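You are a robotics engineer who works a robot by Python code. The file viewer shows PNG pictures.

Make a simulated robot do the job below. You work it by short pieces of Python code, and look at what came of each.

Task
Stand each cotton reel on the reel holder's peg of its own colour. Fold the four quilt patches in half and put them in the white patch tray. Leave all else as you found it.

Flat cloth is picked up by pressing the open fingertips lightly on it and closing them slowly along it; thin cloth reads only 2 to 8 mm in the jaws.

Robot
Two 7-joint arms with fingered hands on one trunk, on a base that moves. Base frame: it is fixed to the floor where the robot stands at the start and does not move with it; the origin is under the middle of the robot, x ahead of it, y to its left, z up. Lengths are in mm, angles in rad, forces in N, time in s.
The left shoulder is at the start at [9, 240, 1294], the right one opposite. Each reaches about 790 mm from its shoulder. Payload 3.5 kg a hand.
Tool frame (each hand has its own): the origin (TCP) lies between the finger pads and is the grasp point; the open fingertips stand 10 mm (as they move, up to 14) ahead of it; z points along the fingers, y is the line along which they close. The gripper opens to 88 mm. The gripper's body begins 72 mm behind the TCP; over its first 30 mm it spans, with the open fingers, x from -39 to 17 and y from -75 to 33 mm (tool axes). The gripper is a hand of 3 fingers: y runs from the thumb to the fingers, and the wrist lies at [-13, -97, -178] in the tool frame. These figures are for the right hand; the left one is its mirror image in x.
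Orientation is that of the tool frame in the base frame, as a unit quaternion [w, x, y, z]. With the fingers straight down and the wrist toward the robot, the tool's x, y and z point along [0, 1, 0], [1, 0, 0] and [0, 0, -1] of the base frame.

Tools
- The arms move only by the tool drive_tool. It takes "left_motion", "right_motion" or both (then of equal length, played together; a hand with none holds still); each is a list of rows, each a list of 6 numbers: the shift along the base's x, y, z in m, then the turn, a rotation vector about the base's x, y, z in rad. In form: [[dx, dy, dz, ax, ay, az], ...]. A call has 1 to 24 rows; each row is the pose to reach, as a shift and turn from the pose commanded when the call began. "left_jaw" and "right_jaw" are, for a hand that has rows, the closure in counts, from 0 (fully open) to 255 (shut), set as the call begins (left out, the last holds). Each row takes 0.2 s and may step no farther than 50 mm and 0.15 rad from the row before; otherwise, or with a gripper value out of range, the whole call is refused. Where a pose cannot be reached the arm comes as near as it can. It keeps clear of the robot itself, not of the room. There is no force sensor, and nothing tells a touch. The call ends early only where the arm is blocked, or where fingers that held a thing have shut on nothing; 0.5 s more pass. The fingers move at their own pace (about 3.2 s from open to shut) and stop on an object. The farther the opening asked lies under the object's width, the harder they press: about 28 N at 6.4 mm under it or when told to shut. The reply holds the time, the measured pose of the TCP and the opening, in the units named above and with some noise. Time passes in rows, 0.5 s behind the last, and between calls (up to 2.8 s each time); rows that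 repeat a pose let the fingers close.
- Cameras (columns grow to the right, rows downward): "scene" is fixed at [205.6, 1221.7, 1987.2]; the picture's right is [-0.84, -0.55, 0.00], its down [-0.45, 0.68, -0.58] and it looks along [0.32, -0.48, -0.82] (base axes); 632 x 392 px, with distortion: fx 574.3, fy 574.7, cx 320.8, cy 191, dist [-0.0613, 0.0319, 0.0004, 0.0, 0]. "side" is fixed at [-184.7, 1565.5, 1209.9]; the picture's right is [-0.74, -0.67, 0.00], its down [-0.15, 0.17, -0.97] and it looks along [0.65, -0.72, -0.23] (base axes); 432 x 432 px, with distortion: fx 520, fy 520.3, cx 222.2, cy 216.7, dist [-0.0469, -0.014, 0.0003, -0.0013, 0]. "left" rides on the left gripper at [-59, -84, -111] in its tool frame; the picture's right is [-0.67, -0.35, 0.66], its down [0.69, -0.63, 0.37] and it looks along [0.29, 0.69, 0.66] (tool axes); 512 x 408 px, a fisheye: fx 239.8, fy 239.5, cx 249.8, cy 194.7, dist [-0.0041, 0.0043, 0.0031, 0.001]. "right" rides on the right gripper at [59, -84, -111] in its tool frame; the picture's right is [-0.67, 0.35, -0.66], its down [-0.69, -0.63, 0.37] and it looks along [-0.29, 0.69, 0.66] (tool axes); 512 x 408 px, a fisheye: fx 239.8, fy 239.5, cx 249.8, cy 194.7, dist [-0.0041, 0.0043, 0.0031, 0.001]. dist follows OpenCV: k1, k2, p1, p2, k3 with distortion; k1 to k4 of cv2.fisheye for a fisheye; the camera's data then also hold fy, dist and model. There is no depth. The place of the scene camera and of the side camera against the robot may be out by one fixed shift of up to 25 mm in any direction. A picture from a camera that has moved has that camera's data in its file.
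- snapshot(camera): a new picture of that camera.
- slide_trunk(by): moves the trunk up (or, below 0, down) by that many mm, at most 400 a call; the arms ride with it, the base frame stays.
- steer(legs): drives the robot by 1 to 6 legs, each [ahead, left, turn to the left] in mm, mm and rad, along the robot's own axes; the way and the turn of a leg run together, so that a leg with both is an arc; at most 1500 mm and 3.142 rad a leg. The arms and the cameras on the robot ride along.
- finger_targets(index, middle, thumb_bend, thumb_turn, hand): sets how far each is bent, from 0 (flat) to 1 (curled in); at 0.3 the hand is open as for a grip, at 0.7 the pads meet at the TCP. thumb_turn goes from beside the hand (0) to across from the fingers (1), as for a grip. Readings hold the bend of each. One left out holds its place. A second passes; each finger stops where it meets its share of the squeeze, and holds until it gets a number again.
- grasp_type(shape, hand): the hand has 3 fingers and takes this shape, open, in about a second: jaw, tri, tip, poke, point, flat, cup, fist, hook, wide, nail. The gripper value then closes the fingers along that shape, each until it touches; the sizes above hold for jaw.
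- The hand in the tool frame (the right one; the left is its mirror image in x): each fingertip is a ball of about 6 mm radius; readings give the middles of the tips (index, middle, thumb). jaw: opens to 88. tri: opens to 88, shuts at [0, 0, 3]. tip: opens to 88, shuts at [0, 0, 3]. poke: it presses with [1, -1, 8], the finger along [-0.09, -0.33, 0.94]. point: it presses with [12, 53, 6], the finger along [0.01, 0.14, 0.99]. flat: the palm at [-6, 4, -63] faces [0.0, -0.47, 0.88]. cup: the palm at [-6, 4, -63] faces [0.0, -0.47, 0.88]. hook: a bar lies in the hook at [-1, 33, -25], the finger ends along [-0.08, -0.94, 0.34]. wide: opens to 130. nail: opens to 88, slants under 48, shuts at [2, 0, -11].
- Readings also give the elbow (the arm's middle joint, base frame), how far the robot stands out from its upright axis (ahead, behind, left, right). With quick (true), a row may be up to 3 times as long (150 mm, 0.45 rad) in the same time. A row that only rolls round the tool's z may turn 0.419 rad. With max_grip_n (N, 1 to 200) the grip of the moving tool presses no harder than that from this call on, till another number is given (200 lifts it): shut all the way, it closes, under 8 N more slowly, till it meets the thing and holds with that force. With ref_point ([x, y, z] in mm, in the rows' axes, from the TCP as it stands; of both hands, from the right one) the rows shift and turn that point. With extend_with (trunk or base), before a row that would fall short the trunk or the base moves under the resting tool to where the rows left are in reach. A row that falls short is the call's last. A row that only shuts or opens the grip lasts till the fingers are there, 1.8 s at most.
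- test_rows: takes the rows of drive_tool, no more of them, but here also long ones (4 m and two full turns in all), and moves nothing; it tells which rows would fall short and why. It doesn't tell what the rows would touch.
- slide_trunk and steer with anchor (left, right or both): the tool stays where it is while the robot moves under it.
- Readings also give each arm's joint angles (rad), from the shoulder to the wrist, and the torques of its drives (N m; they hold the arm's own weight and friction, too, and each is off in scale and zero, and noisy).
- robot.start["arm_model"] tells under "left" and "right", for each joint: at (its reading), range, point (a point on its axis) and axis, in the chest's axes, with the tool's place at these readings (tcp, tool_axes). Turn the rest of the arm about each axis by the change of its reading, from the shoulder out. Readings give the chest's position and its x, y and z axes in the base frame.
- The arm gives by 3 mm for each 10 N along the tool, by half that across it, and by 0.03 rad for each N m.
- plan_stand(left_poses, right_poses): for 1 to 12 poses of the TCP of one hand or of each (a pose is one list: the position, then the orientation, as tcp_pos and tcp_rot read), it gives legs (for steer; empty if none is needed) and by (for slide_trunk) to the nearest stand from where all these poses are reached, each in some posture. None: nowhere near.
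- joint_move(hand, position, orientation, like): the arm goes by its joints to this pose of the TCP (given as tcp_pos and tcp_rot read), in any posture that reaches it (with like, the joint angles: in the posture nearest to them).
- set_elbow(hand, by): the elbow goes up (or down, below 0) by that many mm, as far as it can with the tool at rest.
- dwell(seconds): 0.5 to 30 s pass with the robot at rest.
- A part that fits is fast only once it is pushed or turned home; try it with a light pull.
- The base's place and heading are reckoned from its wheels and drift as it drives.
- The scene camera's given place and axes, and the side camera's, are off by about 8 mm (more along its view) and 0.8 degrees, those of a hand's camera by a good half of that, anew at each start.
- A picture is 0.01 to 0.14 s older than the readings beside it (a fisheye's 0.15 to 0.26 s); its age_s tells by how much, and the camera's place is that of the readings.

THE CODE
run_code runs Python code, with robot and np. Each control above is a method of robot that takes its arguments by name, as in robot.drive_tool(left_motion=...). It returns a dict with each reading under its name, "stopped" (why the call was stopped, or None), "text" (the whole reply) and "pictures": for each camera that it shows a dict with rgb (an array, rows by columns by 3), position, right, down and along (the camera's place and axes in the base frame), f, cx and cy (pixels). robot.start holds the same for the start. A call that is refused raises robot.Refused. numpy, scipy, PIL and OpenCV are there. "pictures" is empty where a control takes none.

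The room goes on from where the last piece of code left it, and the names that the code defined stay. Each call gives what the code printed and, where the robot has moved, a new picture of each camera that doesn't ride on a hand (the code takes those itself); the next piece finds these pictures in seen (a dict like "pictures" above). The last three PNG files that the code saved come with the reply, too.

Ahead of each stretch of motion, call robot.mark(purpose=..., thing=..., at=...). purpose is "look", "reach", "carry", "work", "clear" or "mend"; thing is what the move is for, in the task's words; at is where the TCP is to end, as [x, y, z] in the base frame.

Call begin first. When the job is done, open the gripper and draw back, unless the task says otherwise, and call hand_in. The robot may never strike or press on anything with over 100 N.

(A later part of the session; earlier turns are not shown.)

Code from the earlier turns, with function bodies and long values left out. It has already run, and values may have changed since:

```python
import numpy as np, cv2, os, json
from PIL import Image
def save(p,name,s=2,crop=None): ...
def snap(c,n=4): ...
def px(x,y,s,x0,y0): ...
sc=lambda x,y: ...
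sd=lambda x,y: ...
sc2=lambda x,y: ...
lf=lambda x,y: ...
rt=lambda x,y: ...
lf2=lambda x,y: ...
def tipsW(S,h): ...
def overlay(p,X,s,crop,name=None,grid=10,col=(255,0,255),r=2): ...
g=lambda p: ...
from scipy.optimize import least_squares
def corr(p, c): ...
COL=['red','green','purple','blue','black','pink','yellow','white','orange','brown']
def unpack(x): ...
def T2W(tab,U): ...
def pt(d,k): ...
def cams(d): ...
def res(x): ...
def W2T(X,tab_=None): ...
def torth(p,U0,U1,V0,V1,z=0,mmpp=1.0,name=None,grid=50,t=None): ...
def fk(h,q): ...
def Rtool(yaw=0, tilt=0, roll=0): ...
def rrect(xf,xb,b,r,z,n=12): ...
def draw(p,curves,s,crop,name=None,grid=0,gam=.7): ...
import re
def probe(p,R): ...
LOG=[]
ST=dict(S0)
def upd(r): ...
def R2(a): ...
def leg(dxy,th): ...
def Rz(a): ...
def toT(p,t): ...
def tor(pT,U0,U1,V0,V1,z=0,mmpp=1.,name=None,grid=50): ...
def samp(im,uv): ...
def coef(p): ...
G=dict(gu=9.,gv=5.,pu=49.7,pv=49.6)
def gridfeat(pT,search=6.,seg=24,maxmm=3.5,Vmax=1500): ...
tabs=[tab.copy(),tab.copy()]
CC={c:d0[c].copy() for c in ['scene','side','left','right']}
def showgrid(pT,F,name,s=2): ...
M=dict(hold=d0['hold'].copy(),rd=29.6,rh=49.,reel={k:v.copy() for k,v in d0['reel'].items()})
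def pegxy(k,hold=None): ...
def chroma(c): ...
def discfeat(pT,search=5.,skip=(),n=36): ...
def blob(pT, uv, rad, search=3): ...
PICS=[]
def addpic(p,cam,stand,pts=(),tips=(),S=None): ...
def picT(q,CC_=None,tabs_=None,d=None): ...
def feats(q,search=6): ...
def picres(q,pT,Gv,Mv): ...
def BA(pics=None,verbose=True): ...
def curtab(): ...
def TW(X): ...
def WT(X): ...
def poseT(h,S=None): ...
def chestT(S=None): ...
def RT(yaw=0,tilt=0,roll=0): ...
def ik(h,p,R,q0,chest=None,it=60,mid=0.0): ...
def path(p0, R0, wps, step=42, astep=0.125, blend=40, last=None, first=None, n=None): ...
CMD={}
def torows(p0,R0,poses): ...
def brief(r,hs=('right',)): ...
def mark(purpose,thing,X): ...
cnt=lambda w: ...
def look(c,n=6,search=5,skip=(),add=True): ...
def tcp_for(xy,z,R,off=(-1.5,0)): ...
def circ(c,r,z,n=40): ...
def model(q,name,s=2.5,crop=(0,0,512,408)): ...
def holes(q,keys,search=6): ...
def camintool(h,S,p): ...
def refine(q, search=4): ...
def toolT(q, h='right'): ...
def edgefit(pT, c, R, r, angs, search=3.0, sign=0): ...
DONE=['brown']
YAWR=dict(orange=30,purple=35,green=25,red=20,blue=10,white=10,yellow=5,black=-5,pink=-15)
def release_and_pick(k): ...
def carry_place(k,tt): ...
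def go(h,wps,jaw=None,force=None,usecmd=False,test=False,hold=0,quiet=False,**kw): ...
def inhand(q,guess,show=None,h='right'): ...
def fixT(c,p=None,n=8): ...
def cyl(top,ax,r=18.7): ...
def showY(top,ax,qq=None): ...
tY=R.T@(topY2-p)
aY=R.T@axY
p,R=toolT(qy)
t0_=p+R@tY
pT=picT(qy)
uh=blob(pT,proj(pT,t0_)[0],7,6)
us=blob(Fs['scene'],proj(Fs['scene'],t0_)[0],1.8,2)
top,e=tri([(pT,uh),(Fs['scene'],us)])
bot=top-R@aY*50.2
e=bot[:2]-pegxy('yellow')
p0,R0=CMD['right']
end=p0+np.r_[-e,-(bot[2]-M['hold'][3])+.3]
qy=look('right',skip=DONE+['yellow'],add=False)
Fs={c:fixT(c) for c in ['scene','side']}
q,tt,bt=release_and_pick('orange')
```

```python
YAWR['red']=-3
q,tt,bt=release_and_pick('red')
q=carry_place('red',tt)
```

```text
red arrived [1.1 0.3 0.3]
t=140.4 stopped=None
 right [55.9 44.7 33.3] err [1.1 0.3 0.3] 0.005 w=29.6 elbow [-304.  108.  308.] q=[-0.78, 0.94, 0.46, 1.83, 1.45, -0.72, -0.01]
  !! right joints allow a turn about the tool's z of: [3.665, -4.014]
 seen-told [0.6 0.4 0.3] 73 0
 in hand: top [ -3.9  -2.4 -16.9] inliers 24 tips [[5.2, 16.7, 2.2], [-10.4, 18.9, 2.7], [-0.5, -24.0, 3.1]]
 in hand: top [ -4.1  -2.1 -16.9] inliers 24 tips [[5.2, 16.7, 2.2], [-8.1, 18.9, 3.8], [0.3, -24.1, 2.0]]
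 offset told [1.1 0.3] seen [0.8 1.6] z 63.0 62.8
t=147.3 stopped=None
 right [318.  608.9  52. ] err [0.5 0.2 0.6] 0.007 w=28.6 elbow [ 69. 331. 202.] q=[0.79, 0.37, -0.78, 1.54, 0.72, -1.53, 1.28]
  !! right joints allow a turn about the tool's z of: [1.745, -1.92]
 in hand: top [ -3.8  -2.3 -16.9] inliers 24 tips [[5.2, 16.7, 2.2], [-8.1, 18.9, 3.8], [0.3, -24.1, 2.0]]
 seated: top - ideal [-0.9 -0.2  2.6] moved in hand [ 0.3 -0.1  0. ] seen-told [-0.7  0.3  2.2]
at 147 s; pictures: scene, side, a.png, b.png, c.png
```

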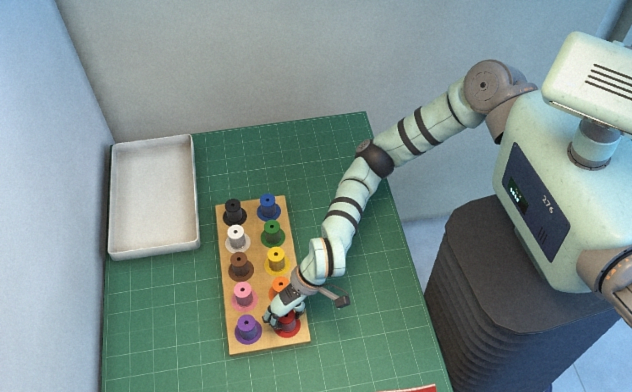

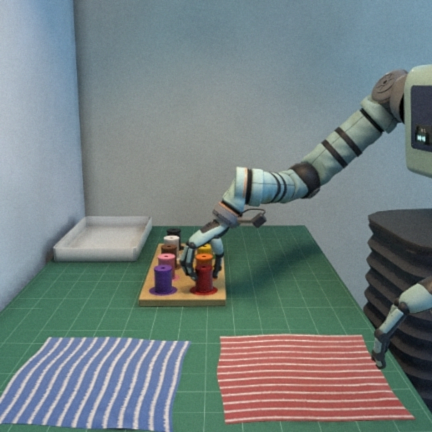

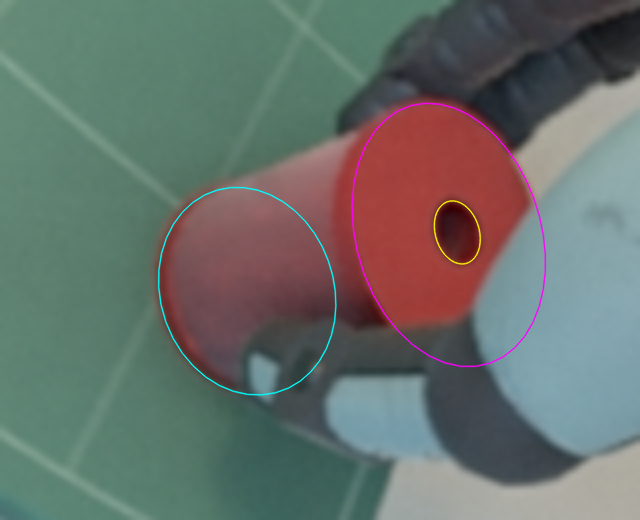

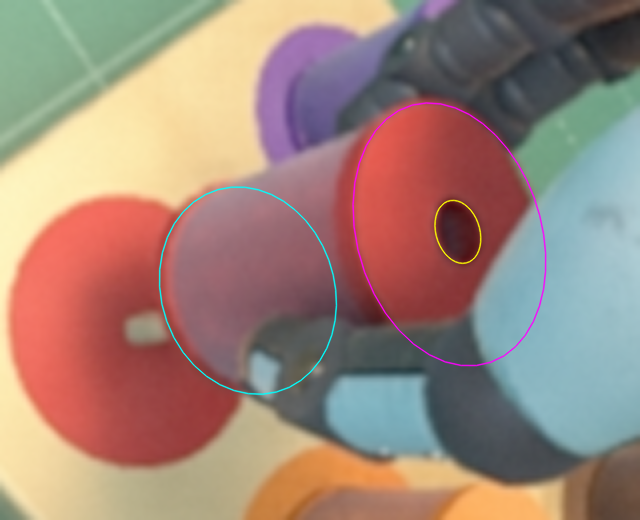

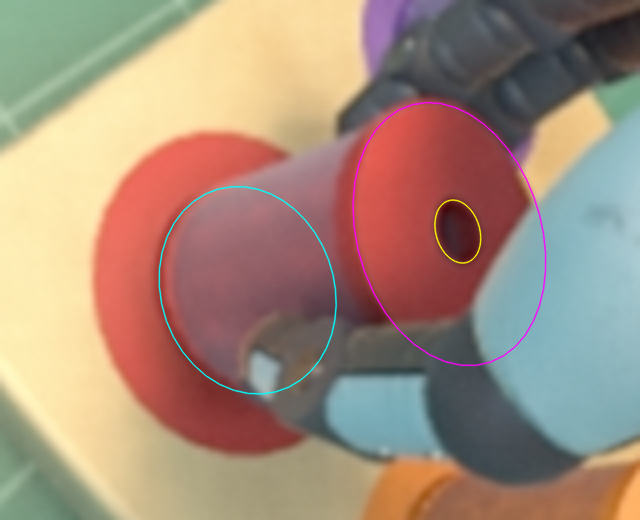

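```python
Fs={c:fixT(c) for c in ['scene','side']}
def rob2T(X,S=None):
    S=S or ST; x,y,th=S['robot x, y, heading']; return WT(np.array(X)@Rz(th).T+[x,y,0])
cp,cR=chestT(); print(cp,ST['robot x, y, heading'],rob2T([0,0,0]))
cv=[rob2T(rrect(135,200,150,50,z)) for z in (780,860)]
draw(Fs['scene'],cv,4,(400,30,632,392),'a.png',20,gam=.55)
draw(Fs['side'],cv,4,(300,40,432,432),'b.png',20,gam=.55)
tr=lambda u0,u1,v0,v1,z:np.array([[u0,v0,z],[u1,v0,z],[u1,v1,z],[u0,v1,z],[u0,v0,z]])
def dens(X,n=8): return np.vstack([np.linspace(X[i],X[i+1],n) for i in range(len(X)-1)])
cv=[dens(tr(491,703,35,369,0)),dens(tr(491,703,35,369,42))]
a=draw(Fs['scene'],cv,5,(95,120,215,270)); b=draw(Fs['side'],cv,6,(40,180,170,305)); Image.fromarray(np.hstack([a,b])).save('c.png')
```

```text
[-227.5  596.1  410.6] [128.9, 450.7, 0.873] [-228.5  597.4 -780.6]
at 147 s; pictures: a.png, b.png, c.png
```

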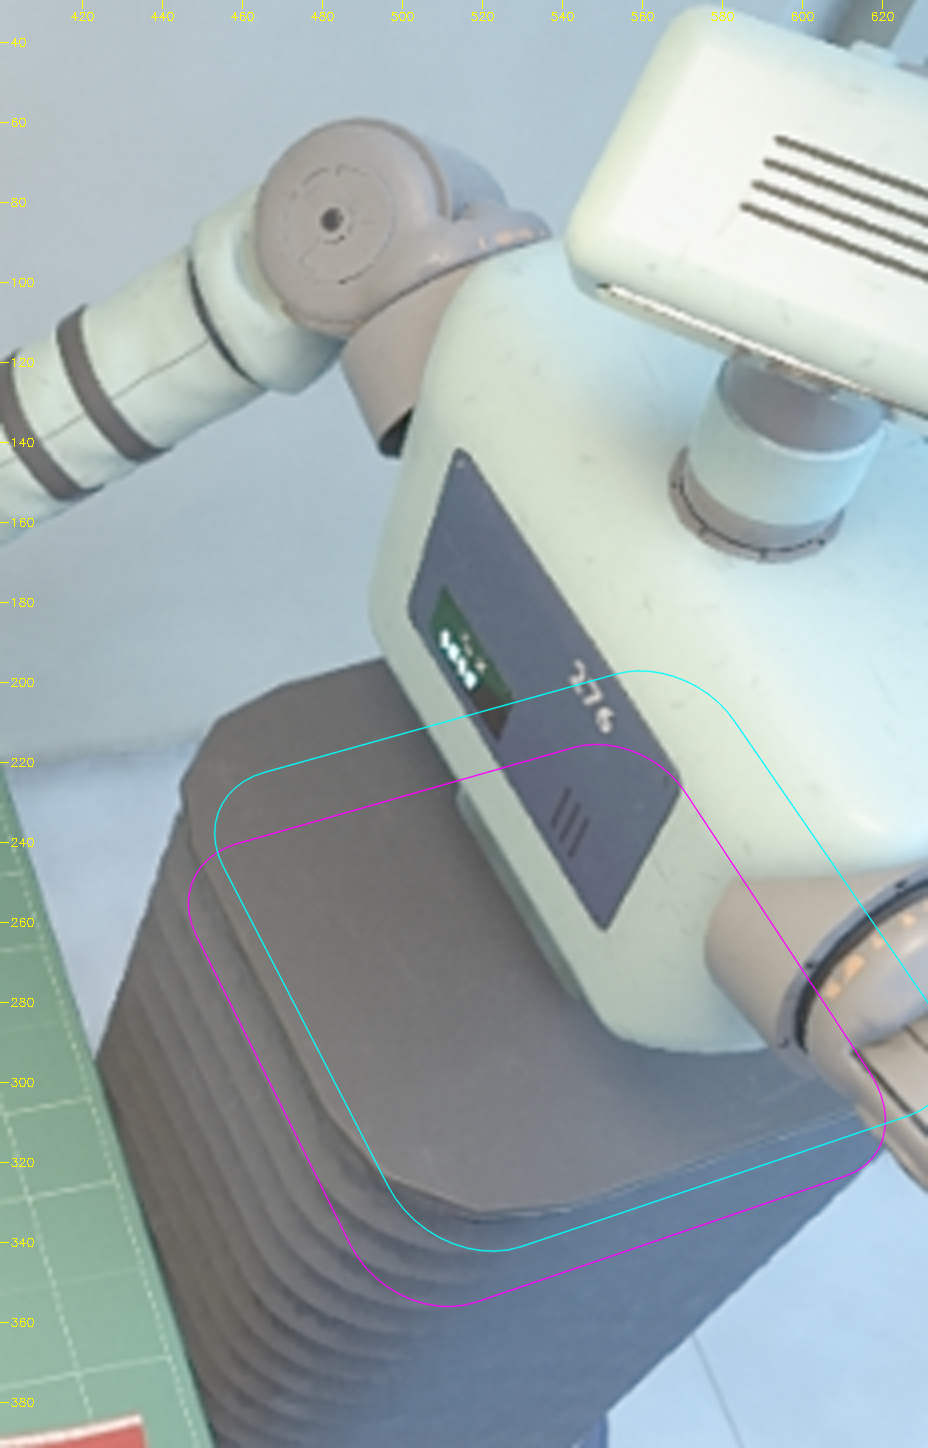

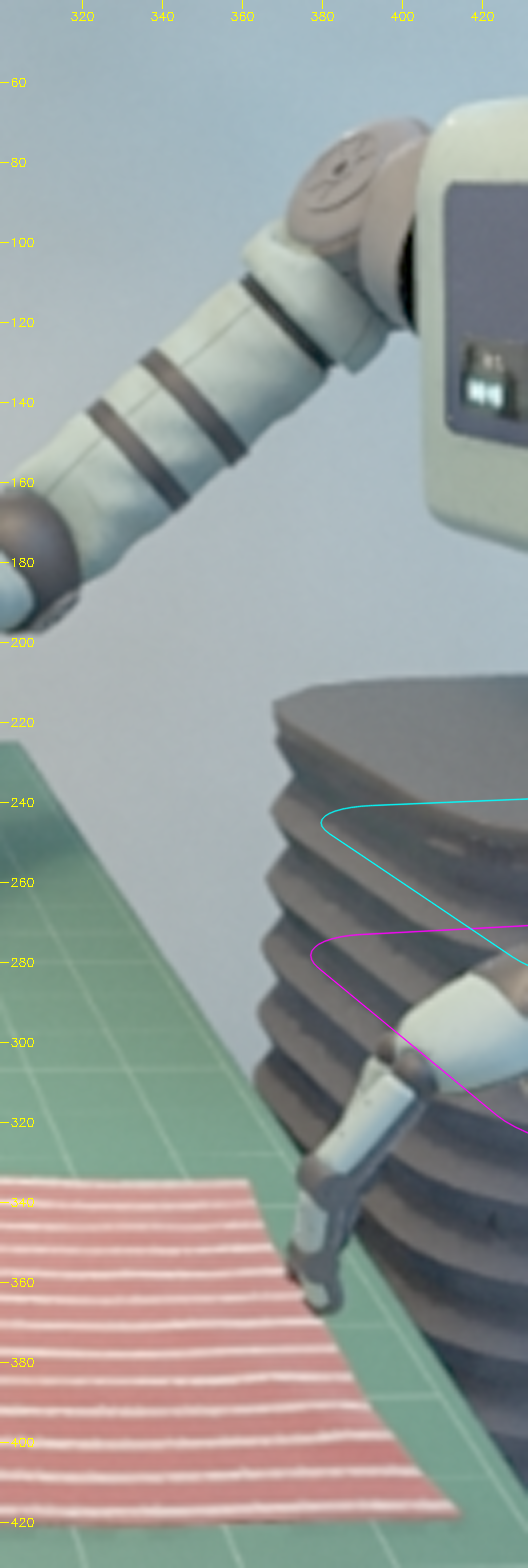

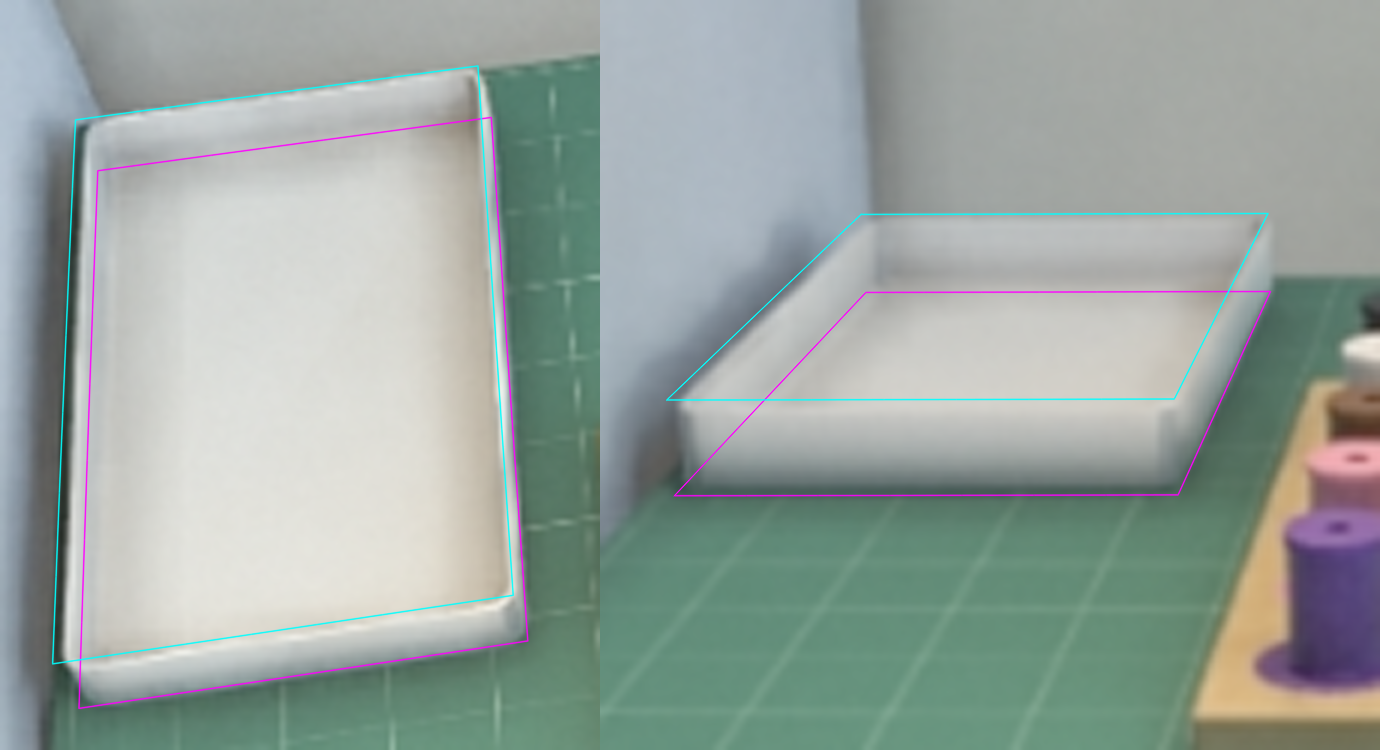

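```python
X,e=tri([(Fs['scene'],[445,226]),(Fs['side'],[368,215])]); x,y,th=ST['robot x, y, heading']; print('column corner',(TW(X)-[x,y,0])@Rz(th),e)
X,e=tri([(Fs['scene'],[502,181]),(Fs['side'],[411,147])]); print('panel low corner in chest',cR.T@(X-cp),e)
ql=look('left',add=False); refine(ql); print(ql['d'],len(ql['g']))
tor(picT(ql),-50,700,700,1500,1.5,.7,'a.png'); tor(picT(PICS[5]),-50,700,700,1500,1.5,.7,'b.png'); tor(Fs['side'],-50,700,700,1100,1.5,.7,'c.png');
```

```text
column corner [ 166.4 -117.4  932.6] [[0.3, -0.0], [-0.3, 0.0]]
panel low corner in chest [ 94.4 -96.8 -97.4] [[-0.4, 0.0], [0.3, -0.1]]
[ 0.3  0.1 -1.2 -0.  -0.  -0. ] 61
at 147 s; pictures: a.png, b.png, c.png
```

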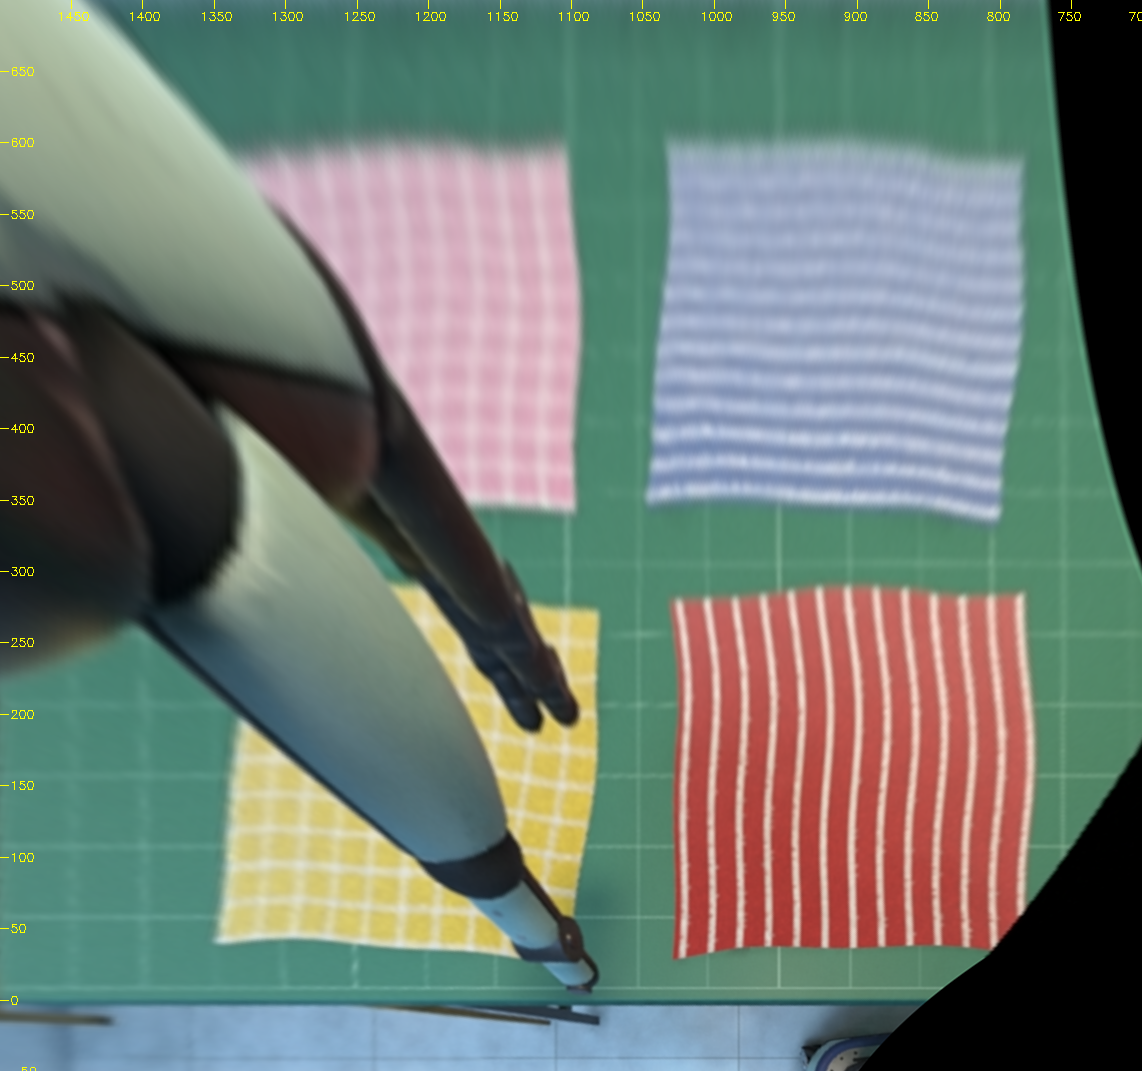

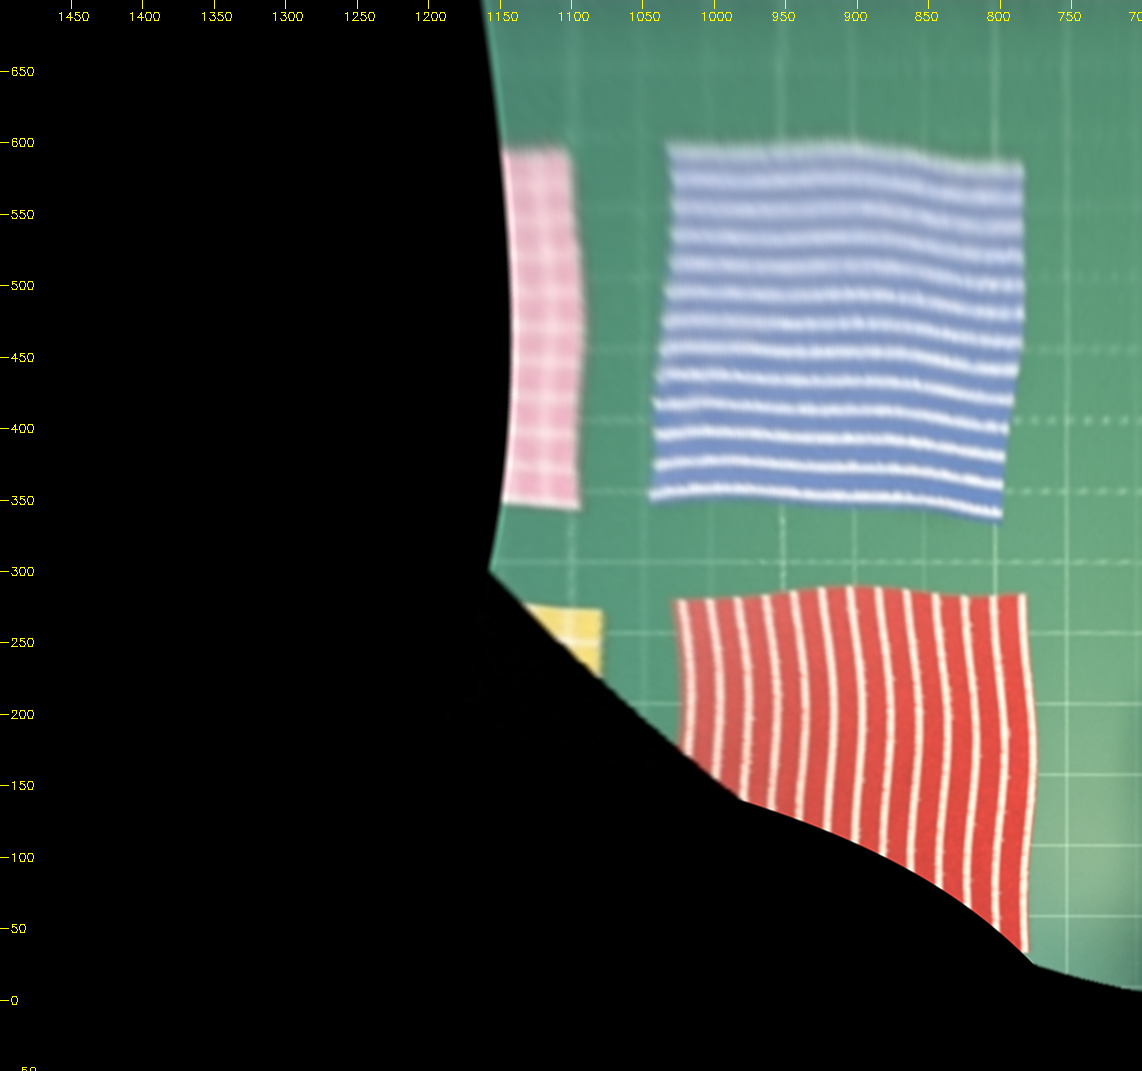

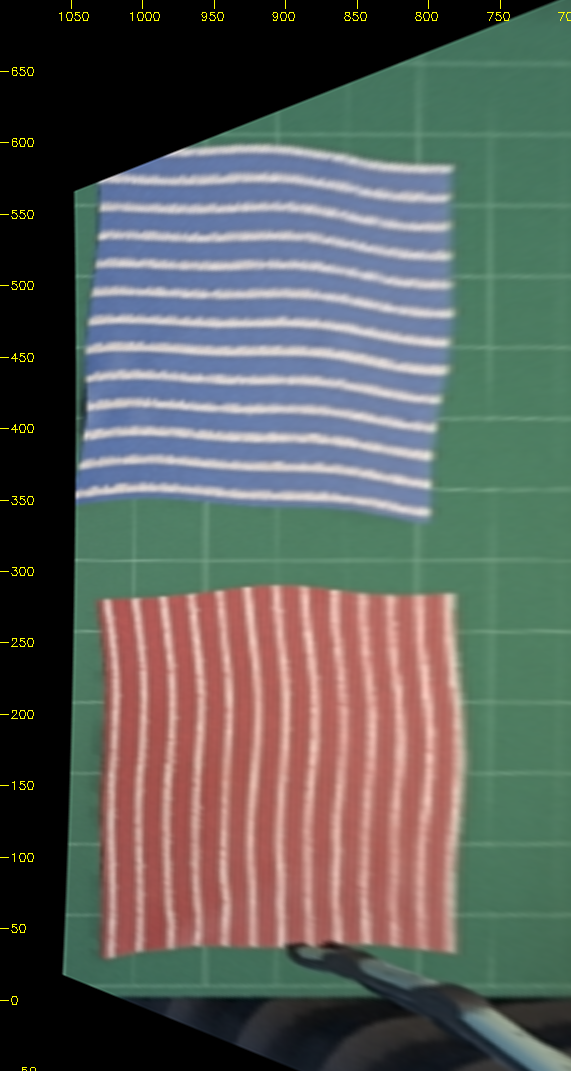

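```python
HS=('left','right')
def go2(W,jaw=None,force=None,usecmd=True,hold=0,test=False,quiet=False,**kw):
    st={h:(CMD[h] if usecmd and h in CMD else poseT(h)) for h in HS}
    if W:
        n=max(len(path(*st[h],W[h],**kw)) for h in HS); ps={h:path(*st[h],W[h],n=n,**kw) for h in HS}
    else: ps={h:[] for h in HS}
    for h in HS: ps[h]+=[ps[h][-1] if ps[h] else st[h]]*hold
    return play(ps,st,jaw,force,test,quiet,check=bool(W))
def play(ps,st,jaw=None,force=None,test=False,quiet=False,check=True):
    a={h+'_motion':torows(*st[h],ps[h]) for h in HS}; assert len(ps['left'])<=24,len(ps['left'])
    if check:
        t=robot.test_rows(**a)['text']
        if test: print(len(ps['left']),t); return ps
        assert 'fall short' not in t,t
    if jaw is not None: a['left_jaw']=a['right_jaw']=int(jaw)
    if force is not None: a['max_grip_n']=force
    r=upd(robot.drive_tool(**a))
    for h in HS: CMD[h]=ps[h][-1]
    if not quiet or r['stopped']: brief(r,HS)
    return r
def brief(r,hs=HS):
    out='t=%.1f stopped=%s'%(r['time'],r['stopped'])
    for h in hs:
        p,R=poseT(h,r); e=''
        if h in CMD: e=' err %s %.3f'%(np.round(p-CMD[h][0],1),np.linalg.norm(Rot.from_matrix(R@CMD[h][1].T).as_rotvec()))
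        out+='\n %s %s%s w=%.1f elbow %s q=%s'%(h,p.round(1),e,r[h+'_gripper_width'],WT(r[h+'_elbow']).round(0),np.round(r[h+'_joint angles'],2).tolist())
    extra=[l for l in r['text'].split('\n') if not re.match(r'(time|left_|right_|trunk travel|robot x|stands out|chest |\w+ joints allow)',l)]
    print(out+(''.join('\n  !! '+l for l in extra)))
def robT(S=None):
    S=S or ST; x,y,th=S['robot x, y, heading']; return np.r_[WT([x,y,0])[:2],th-curtab()[3]]
def drive(*goals):
    cur=robT(); legs=[]
    for g_ in goals:
        g_=np.array([g_[0],g_[1],np.radians(g_[2])]); legs.append(leg(R2(-cur[2])@(g_[:2]-cur[:2]),g_[2]-cur[2])); cur=g_
    r=upd(robot.steer(legs=legs)); tabs.append(tabs[-1].copy()); CMD.clear(); c=robT(); print('robot at',c[:2],np.degrees(c[2]).round(2)); brief(r); return r
DONE.append('red')
p0,R0=CMD['right']; mark('clear','red cotton reel',np.r_[p0[:2],100])
go('right',[],jaw=cnt(58),hold=1,usecmd=True,quiet=True)
c=robT(); rel=lambda x,y,z:np.r_[c[:2]+R2(c[2])@[x,y],z]; Rr=RT(np.degrees(c[2]))
mark('reach','red quilt patch',[158,798,130])
pl,Rl=poseT('left')
go2({'right':[(np.r_[p0[:2],125],R0),(rel(608,-102,135),Rr)],'left':[(pl+[60,-30,25],Rl),(rel(608,103,135),Rr)]},jaw=cnt(58),blend=25)
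drive((-450,900,0))
```

```text
t=152.5 stopped=None
 left [361.4 774.7 136.8] err [-0.7  0.   1.8] 0.005 w=60.2 elbow [ 36. 948. 264.] q=[0.99, 0.5, -0.71, 1.47, 0.97, -1.66, 1.35]
 right [387.7 571.6 135.6] err [0.3 0.3 0.6] 0.005 w=58.5 elbow [107. 335. 248.] q=[0.96, 0.4, -0.62, 1.44, 0.9, -1.7, 1.29]
robot at [-445.   895.8] -0.7
t=154.7 stopped=None
 left [161.2 996.3 136.8] w=60.2 elbow [-136. 1207.  264.] q=[1.0, 0.49, -0.71, 1.45, 0.97, -1.65, 1.34]
 right [160.9 792.1 135.4] w=58.5 elbow [-149.  593.  248.] q=[0.96, 0.4, -0.62, 1.43, 0.89, -1.69, 1.29]
at 155 s; pictures: scene, side
```

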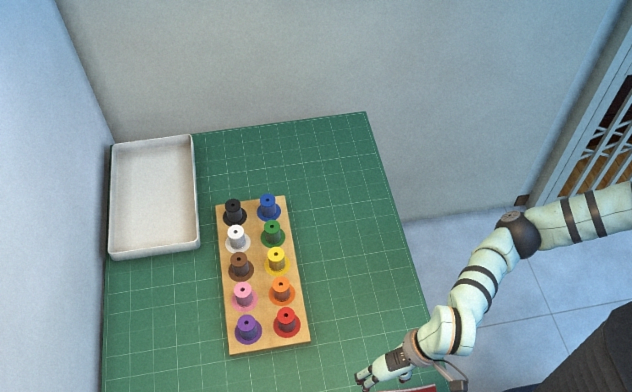

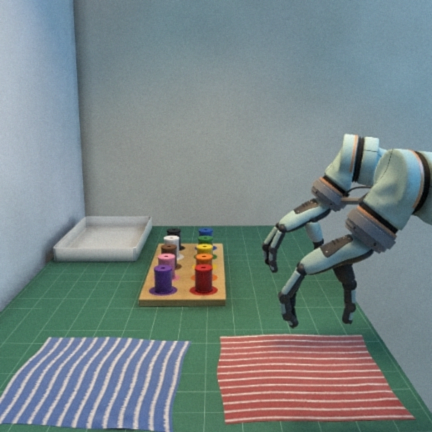

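```python
def localize(qs,verbose=True):
    # fit the table's place in the odometry frame for the present stand
    for it,se in enumerate([16,6,3.5]):
        for q in qs: q['stand']=len(tabs)-1; feats(q,se)
        t0=tabs[-1].copy()
        def f(x):
            tb=tabs[:-1]+[t0+[x[0],x[1],0,x[2]]]
            r=np.concatenate([picres(q,picT(q,None,tb,x[3+6*i:9+6*i]),G,M) for i,q in enumerate(qs)])
            return np.r_[r/(1+(r/2.)**2)**.4,x[:3]/[30,30,.05],(x[3:].reshape(-1,6)/[.7,.7,.7,.002,.002,.002]).ravel()]
        x=least_squares(f,np.zeros(3+6*len(qs)),x_scale='jac').x; tabs[-1]=t0+[x[0],x[1],0,x[2]]
        for i,q in enumerate(qs): q['d']=x[3+6*i:9+6*i]
    if verbose:
        c=robT(); print('robot at',c[:2],np.degrees(c[2]).round(2),'drift',(tabs[-1]-tabs[-2])*[1,1,1,1000])
        for q in qs: print(' ',q['cam'],len(q['g']),len(q['dc']),'mad',np.median(np.abs(picres(q,picT(q),G,M))).round(2),'seen-told',(toolT(q,q['cam'])[0]-poseT(q['cam'],q['S'])[0]).round(1))
qs=[look(h,skip=COL) for h in HS]; localize(qs)
BA(verbose=False); print(CC['left'],CC['right'],tabs[-1]); localize(qs)
Image.fromarray(np.hstack([save(q['p'],None,1.6) for q in qs])).save('a.png')
Image.fromarray(np.hstack([tor(picT(q),-50,650,650,1450,1.5,1.) for q in qs])).save('b.png')
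```

```text
robot at [-445.5  894.2] -0.16 drift [-4.1 -7.2  0.  -9.4]
  left 85 0 mad 0.8 seen-told [0.1 0.1 1.5]
  right 104 0 mad 0.45 seen-told [ 0.4 -0.2  1.2]
[ 0.4  1.1  2.1 -0.   0.  -0. ] [-1.  -4.3  9.2  0.   0.  -0. ] [698.8 161.8 780.2   0.7]
robot at [-445.4  894. ] -0.17 drift [-4.3 -7.2  0.  -9.5]
  left 85 0 mad 0.66 seen-told [0.1 0.1 1. ]
  right 104 0 mad 0.45 seen-told [ 0.3 -0.2  1. ]
at 155 s; pictures: a.png, b.png
```

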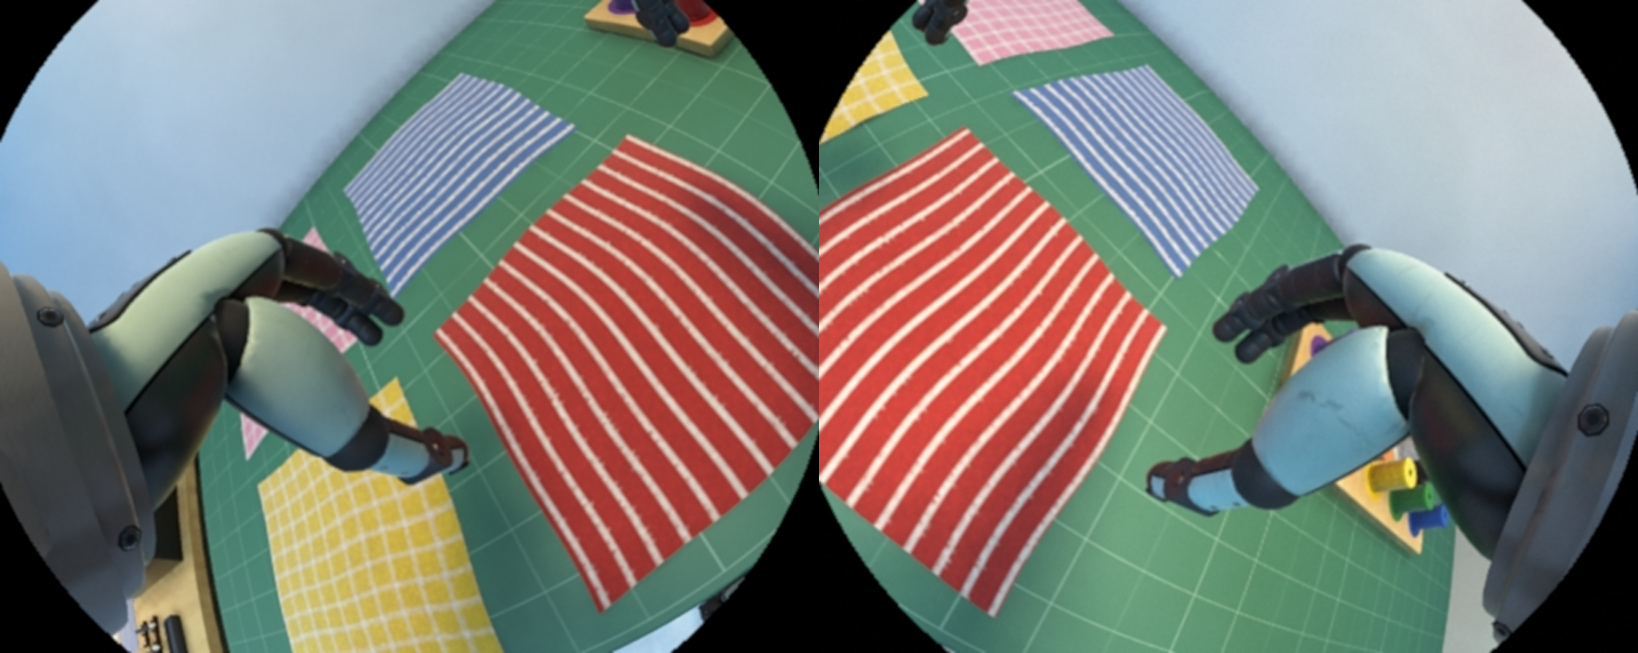

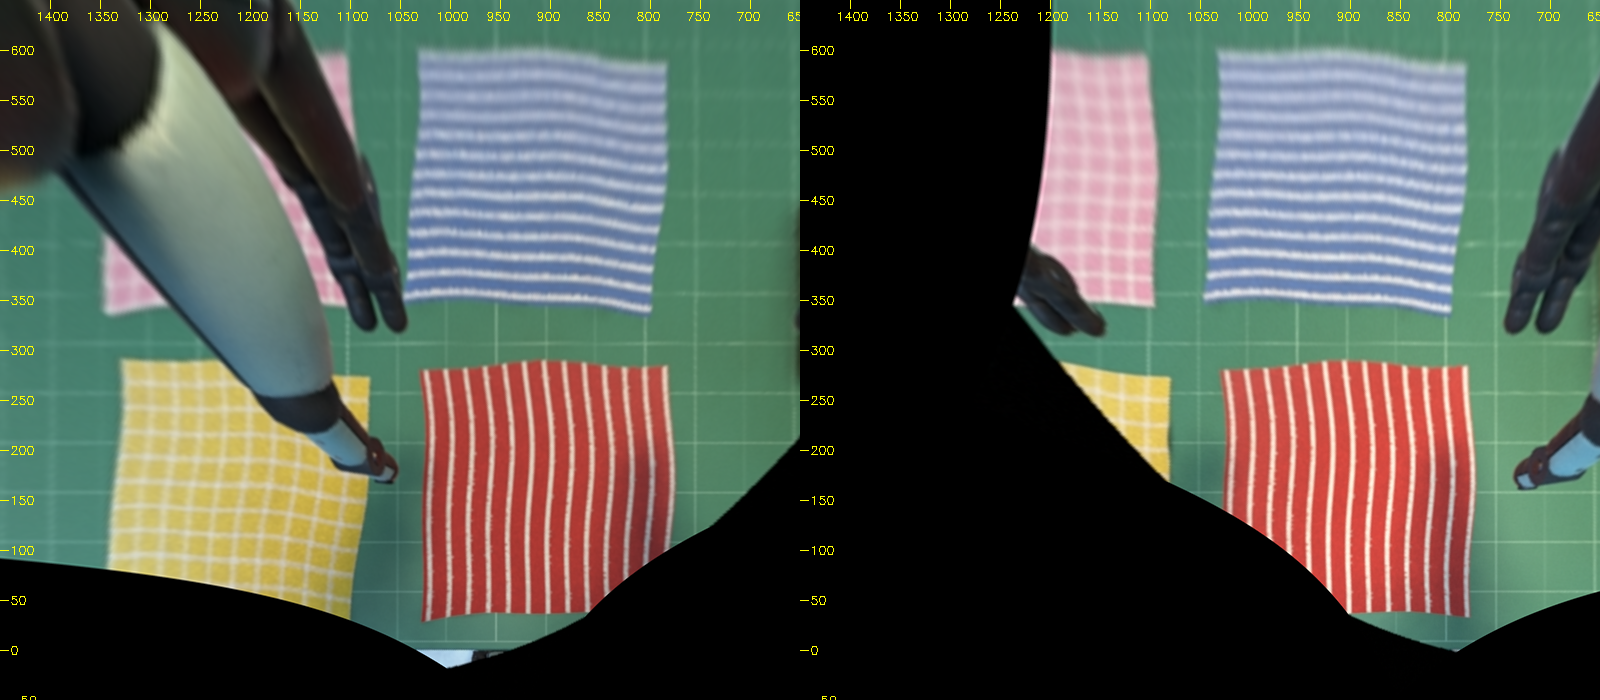

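```python
R0_=RT(0); pin={'left':np.array([157,1002,8.5]),'right':np.array([159,799,8.5])}
mark('reach','red quilt patch',pin['right'])
go2({h:[(pin[h]+[0,0,40],R0_),(pin[h],R0_)] for h in HS},usecmd=False,last=2.5,step=35)
for h in HS: print(ST[h+'_fingertips'],ST[h+'_joint torques'],LOG[-2][h+'_joint torques'],WT(tipsW(ST,h)))
def views(name='a.png',s=1.6,n=4):
    qs=[look(h,n=n,skip=COL,add=False) for h in HS]
    Image.fromarray(np.hstack([save(q['p'],None,s) for q in qs])).save(name); return qs
qs=views()
for q in qs: refine(q); print((toolT(q,q['cam'])[0]-poseT(q['cam'])[0]).round(1))
save(snap('side'),'b.png',4,(200,250,432,432));
```

```text
t=156.9 stopped=None
 left [157.1 999.9  10. ] err [ 0.1 -2.1  1.5] 0.006 w=60.5 elbow [-164. 1192.  224.] q=[0.87, 0.4, -0.82, 1.21, 0.69, -1.26, 1.24]
 right [159.3 797.    9.9] err [ 0.3 -2.   1.4] 0.002 w=58.5 elbow [-168.  612.  216.] q=[0.87, 0.32, -0.75, 1.16, 0.63, -1.28, 1.2]
[[-4.9, 35.3, 4.0], [9.1, 34.6, 1.9], [-0.4, -34.4, 3.3]] [12.18, 2.94, 3.07, 2.34, -0.06, -0.07, -0.01] [14.9, 3.42, 4.77, 3.38, -0.21, 0.02, 0.08] [[ 192.4  994.8    6. ]
 [ 191.8 1008.8    8.1]
 [ 122.7  999.7    6.6]]
[[5.2, 34.2, 3.3], [-9.0, 35.1, 3.3], [-0.4, -35.6, 3.5]] [10.29, 2.0, 2.71, 2.31, 0.14, -0.15, 0.02] [13.29, 3.92, 4.75, 3.91, -0.21, -0.01, 0.05] [[193.5 802.1   6.6]
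 [194.4 787.9   6.6]
 [123.7 796.6   6.3]]
[-1.3  2.   0.8]
[-1.8  2.6  0.4]
at 157 s; pictures: scene, side, a.png, b.png
```

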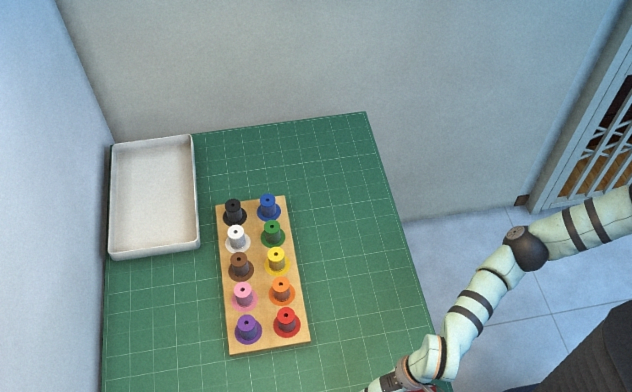

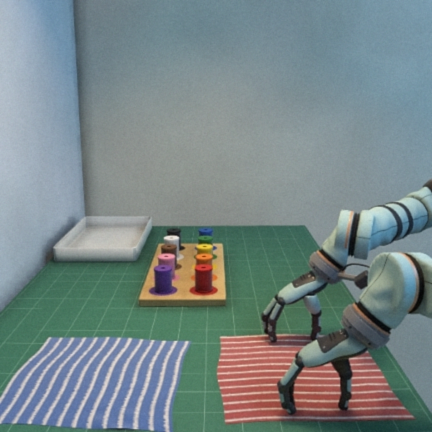

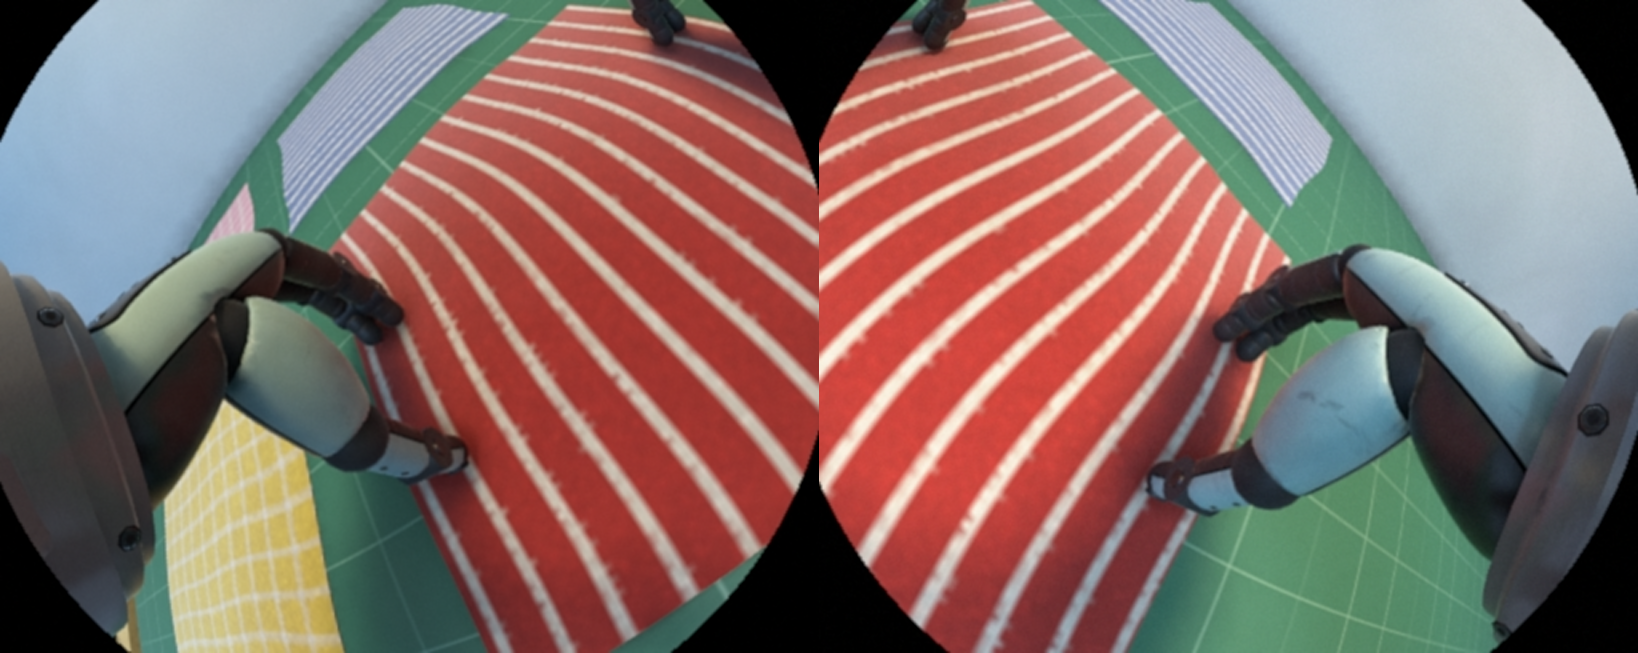

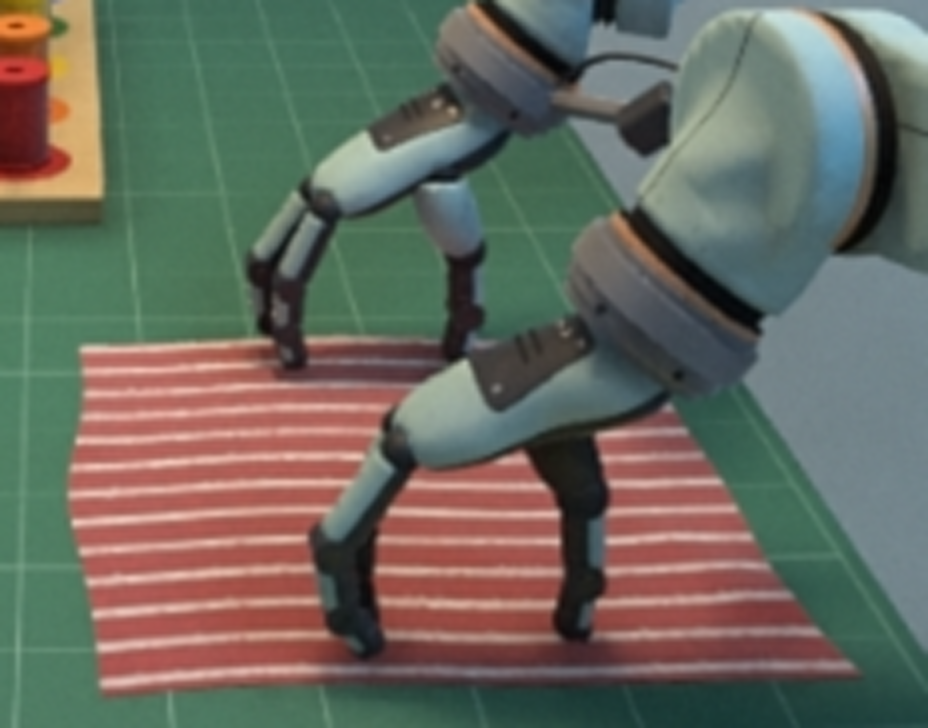

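```python
mark('work','red quilt patch',pin['right'])
go2(None,jaw=255,force=20,hold=3)
for h in HS: print(ST[h+'_fingertips'],ST[h+'_joint torques'])
qs=views()
save(snap('side'),'b.png',4,(200,250,432,432));
```

```text
t=160.0 stopped=stopped in row 1 (left hand): the held thing left the tool; the commanded pose is now the measured one
 left [ 158.  1000.6    9.4] err [ 1.  -1.4  0.9] 0.004 w=0.0 elbow [-164. 1192.  224.] q=[0.88, 0.41, -0.82, 1.21, 0.7, -1.26, 1.24]
 right [160.3 797.6   9.8] err [ 1.3 -1.4  1.3] 0.002 w=18.0 elbow [-168.  612.  216.] q=[0.87, 0.32, -0.74, 1.16, 0.64, -1.28, 1.2]
  !! stopped in row 1 (left hand): the held thing left the tool; the commanded pose is now the measured one
[[-5.6, -0.4, 2.2], [11.1, -1.1, 2.1], [1.8, 2.8, 1.5]] [13.36, 3.73, 4.12, 3.61, -0.23, 0.05, 0.07]
[[5.5, 8.1, 0.4], [-9.3, 17.0, 1.6], [1.7, -0.6, -2.2]] [11.35, 2.87, 3.53, 3.62, -0.03, -0.14, 0.0]
at 162 s; pictures: scene, side, a.png, b.png
```

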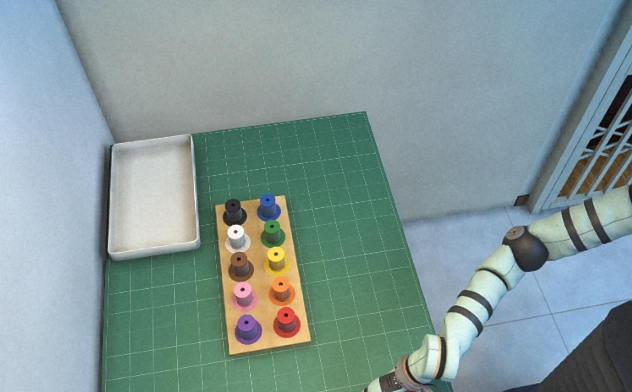

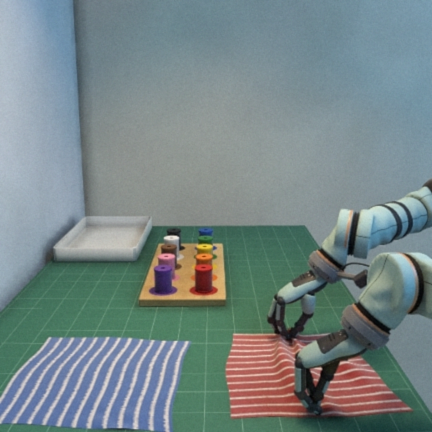

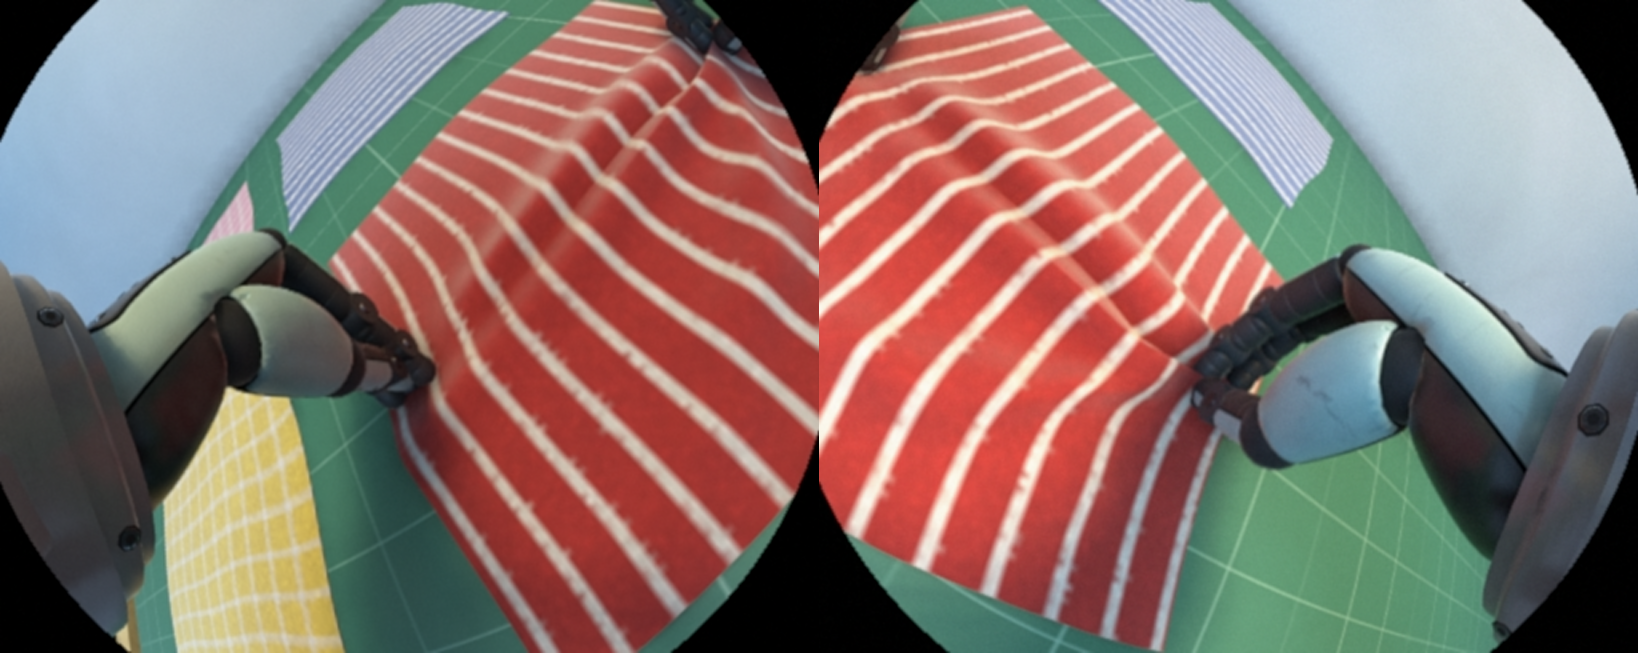

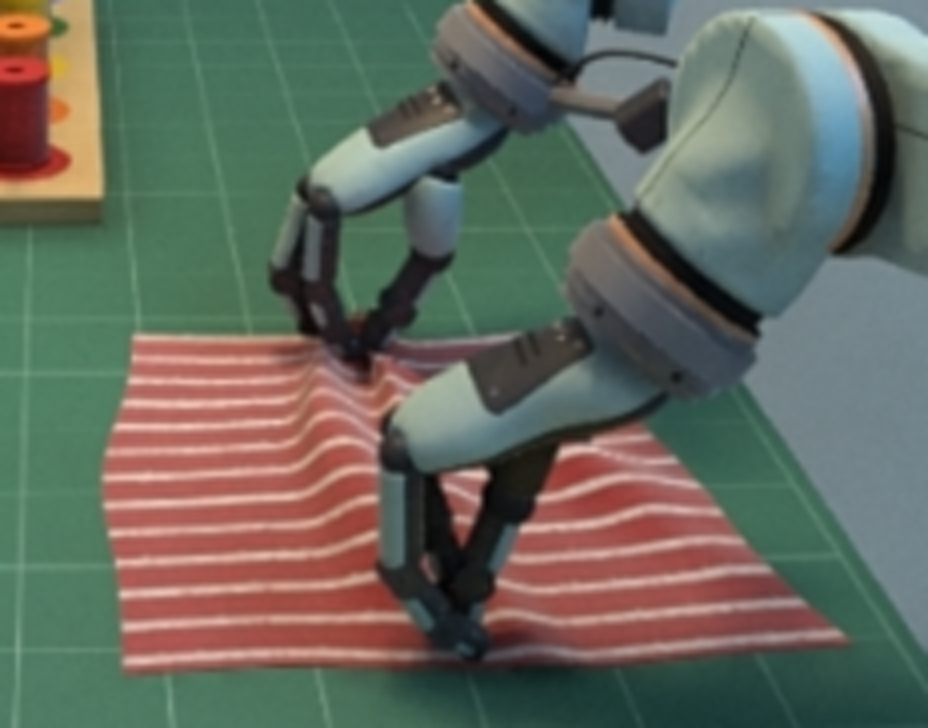

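```python
for h in HS: CMD[h]=poseT(h)
qs=[look(h,n=10,skip=COL,add=False) for h in HS]
gm=lambda p,g_=.55:dict(p,rgb=255*(np.clip(p['rgb'],0,255)/255)**g_)
a=save(gm(qs[0]['p']),None,6,(190,170,320,300)); b=save(gm(qs[1]['p']),None,6,(185,170,315,300)); Image.fromarray(np.hstack([a,b])).save('a.png')
ps_=snap('side',12); save(gm(ps_),'b.png',9,(255,295,365,425))
a=save(gm(qs[0]['p']),None,8,(390,0,490,70)); b=save(gm(qs[1]['p']),None,8,(15,0,115,70)); Image.fromarray(np.hstack([a,b])).save('c.png')
print(ST['left_bend'],ST['right_bend'])
```

```text
[0.71, 0.72, 0.7, 1.0] [0.7, 0.61, 0.65, 1.0]
at 166 s; pictures: a.png, b.png, c.png
```

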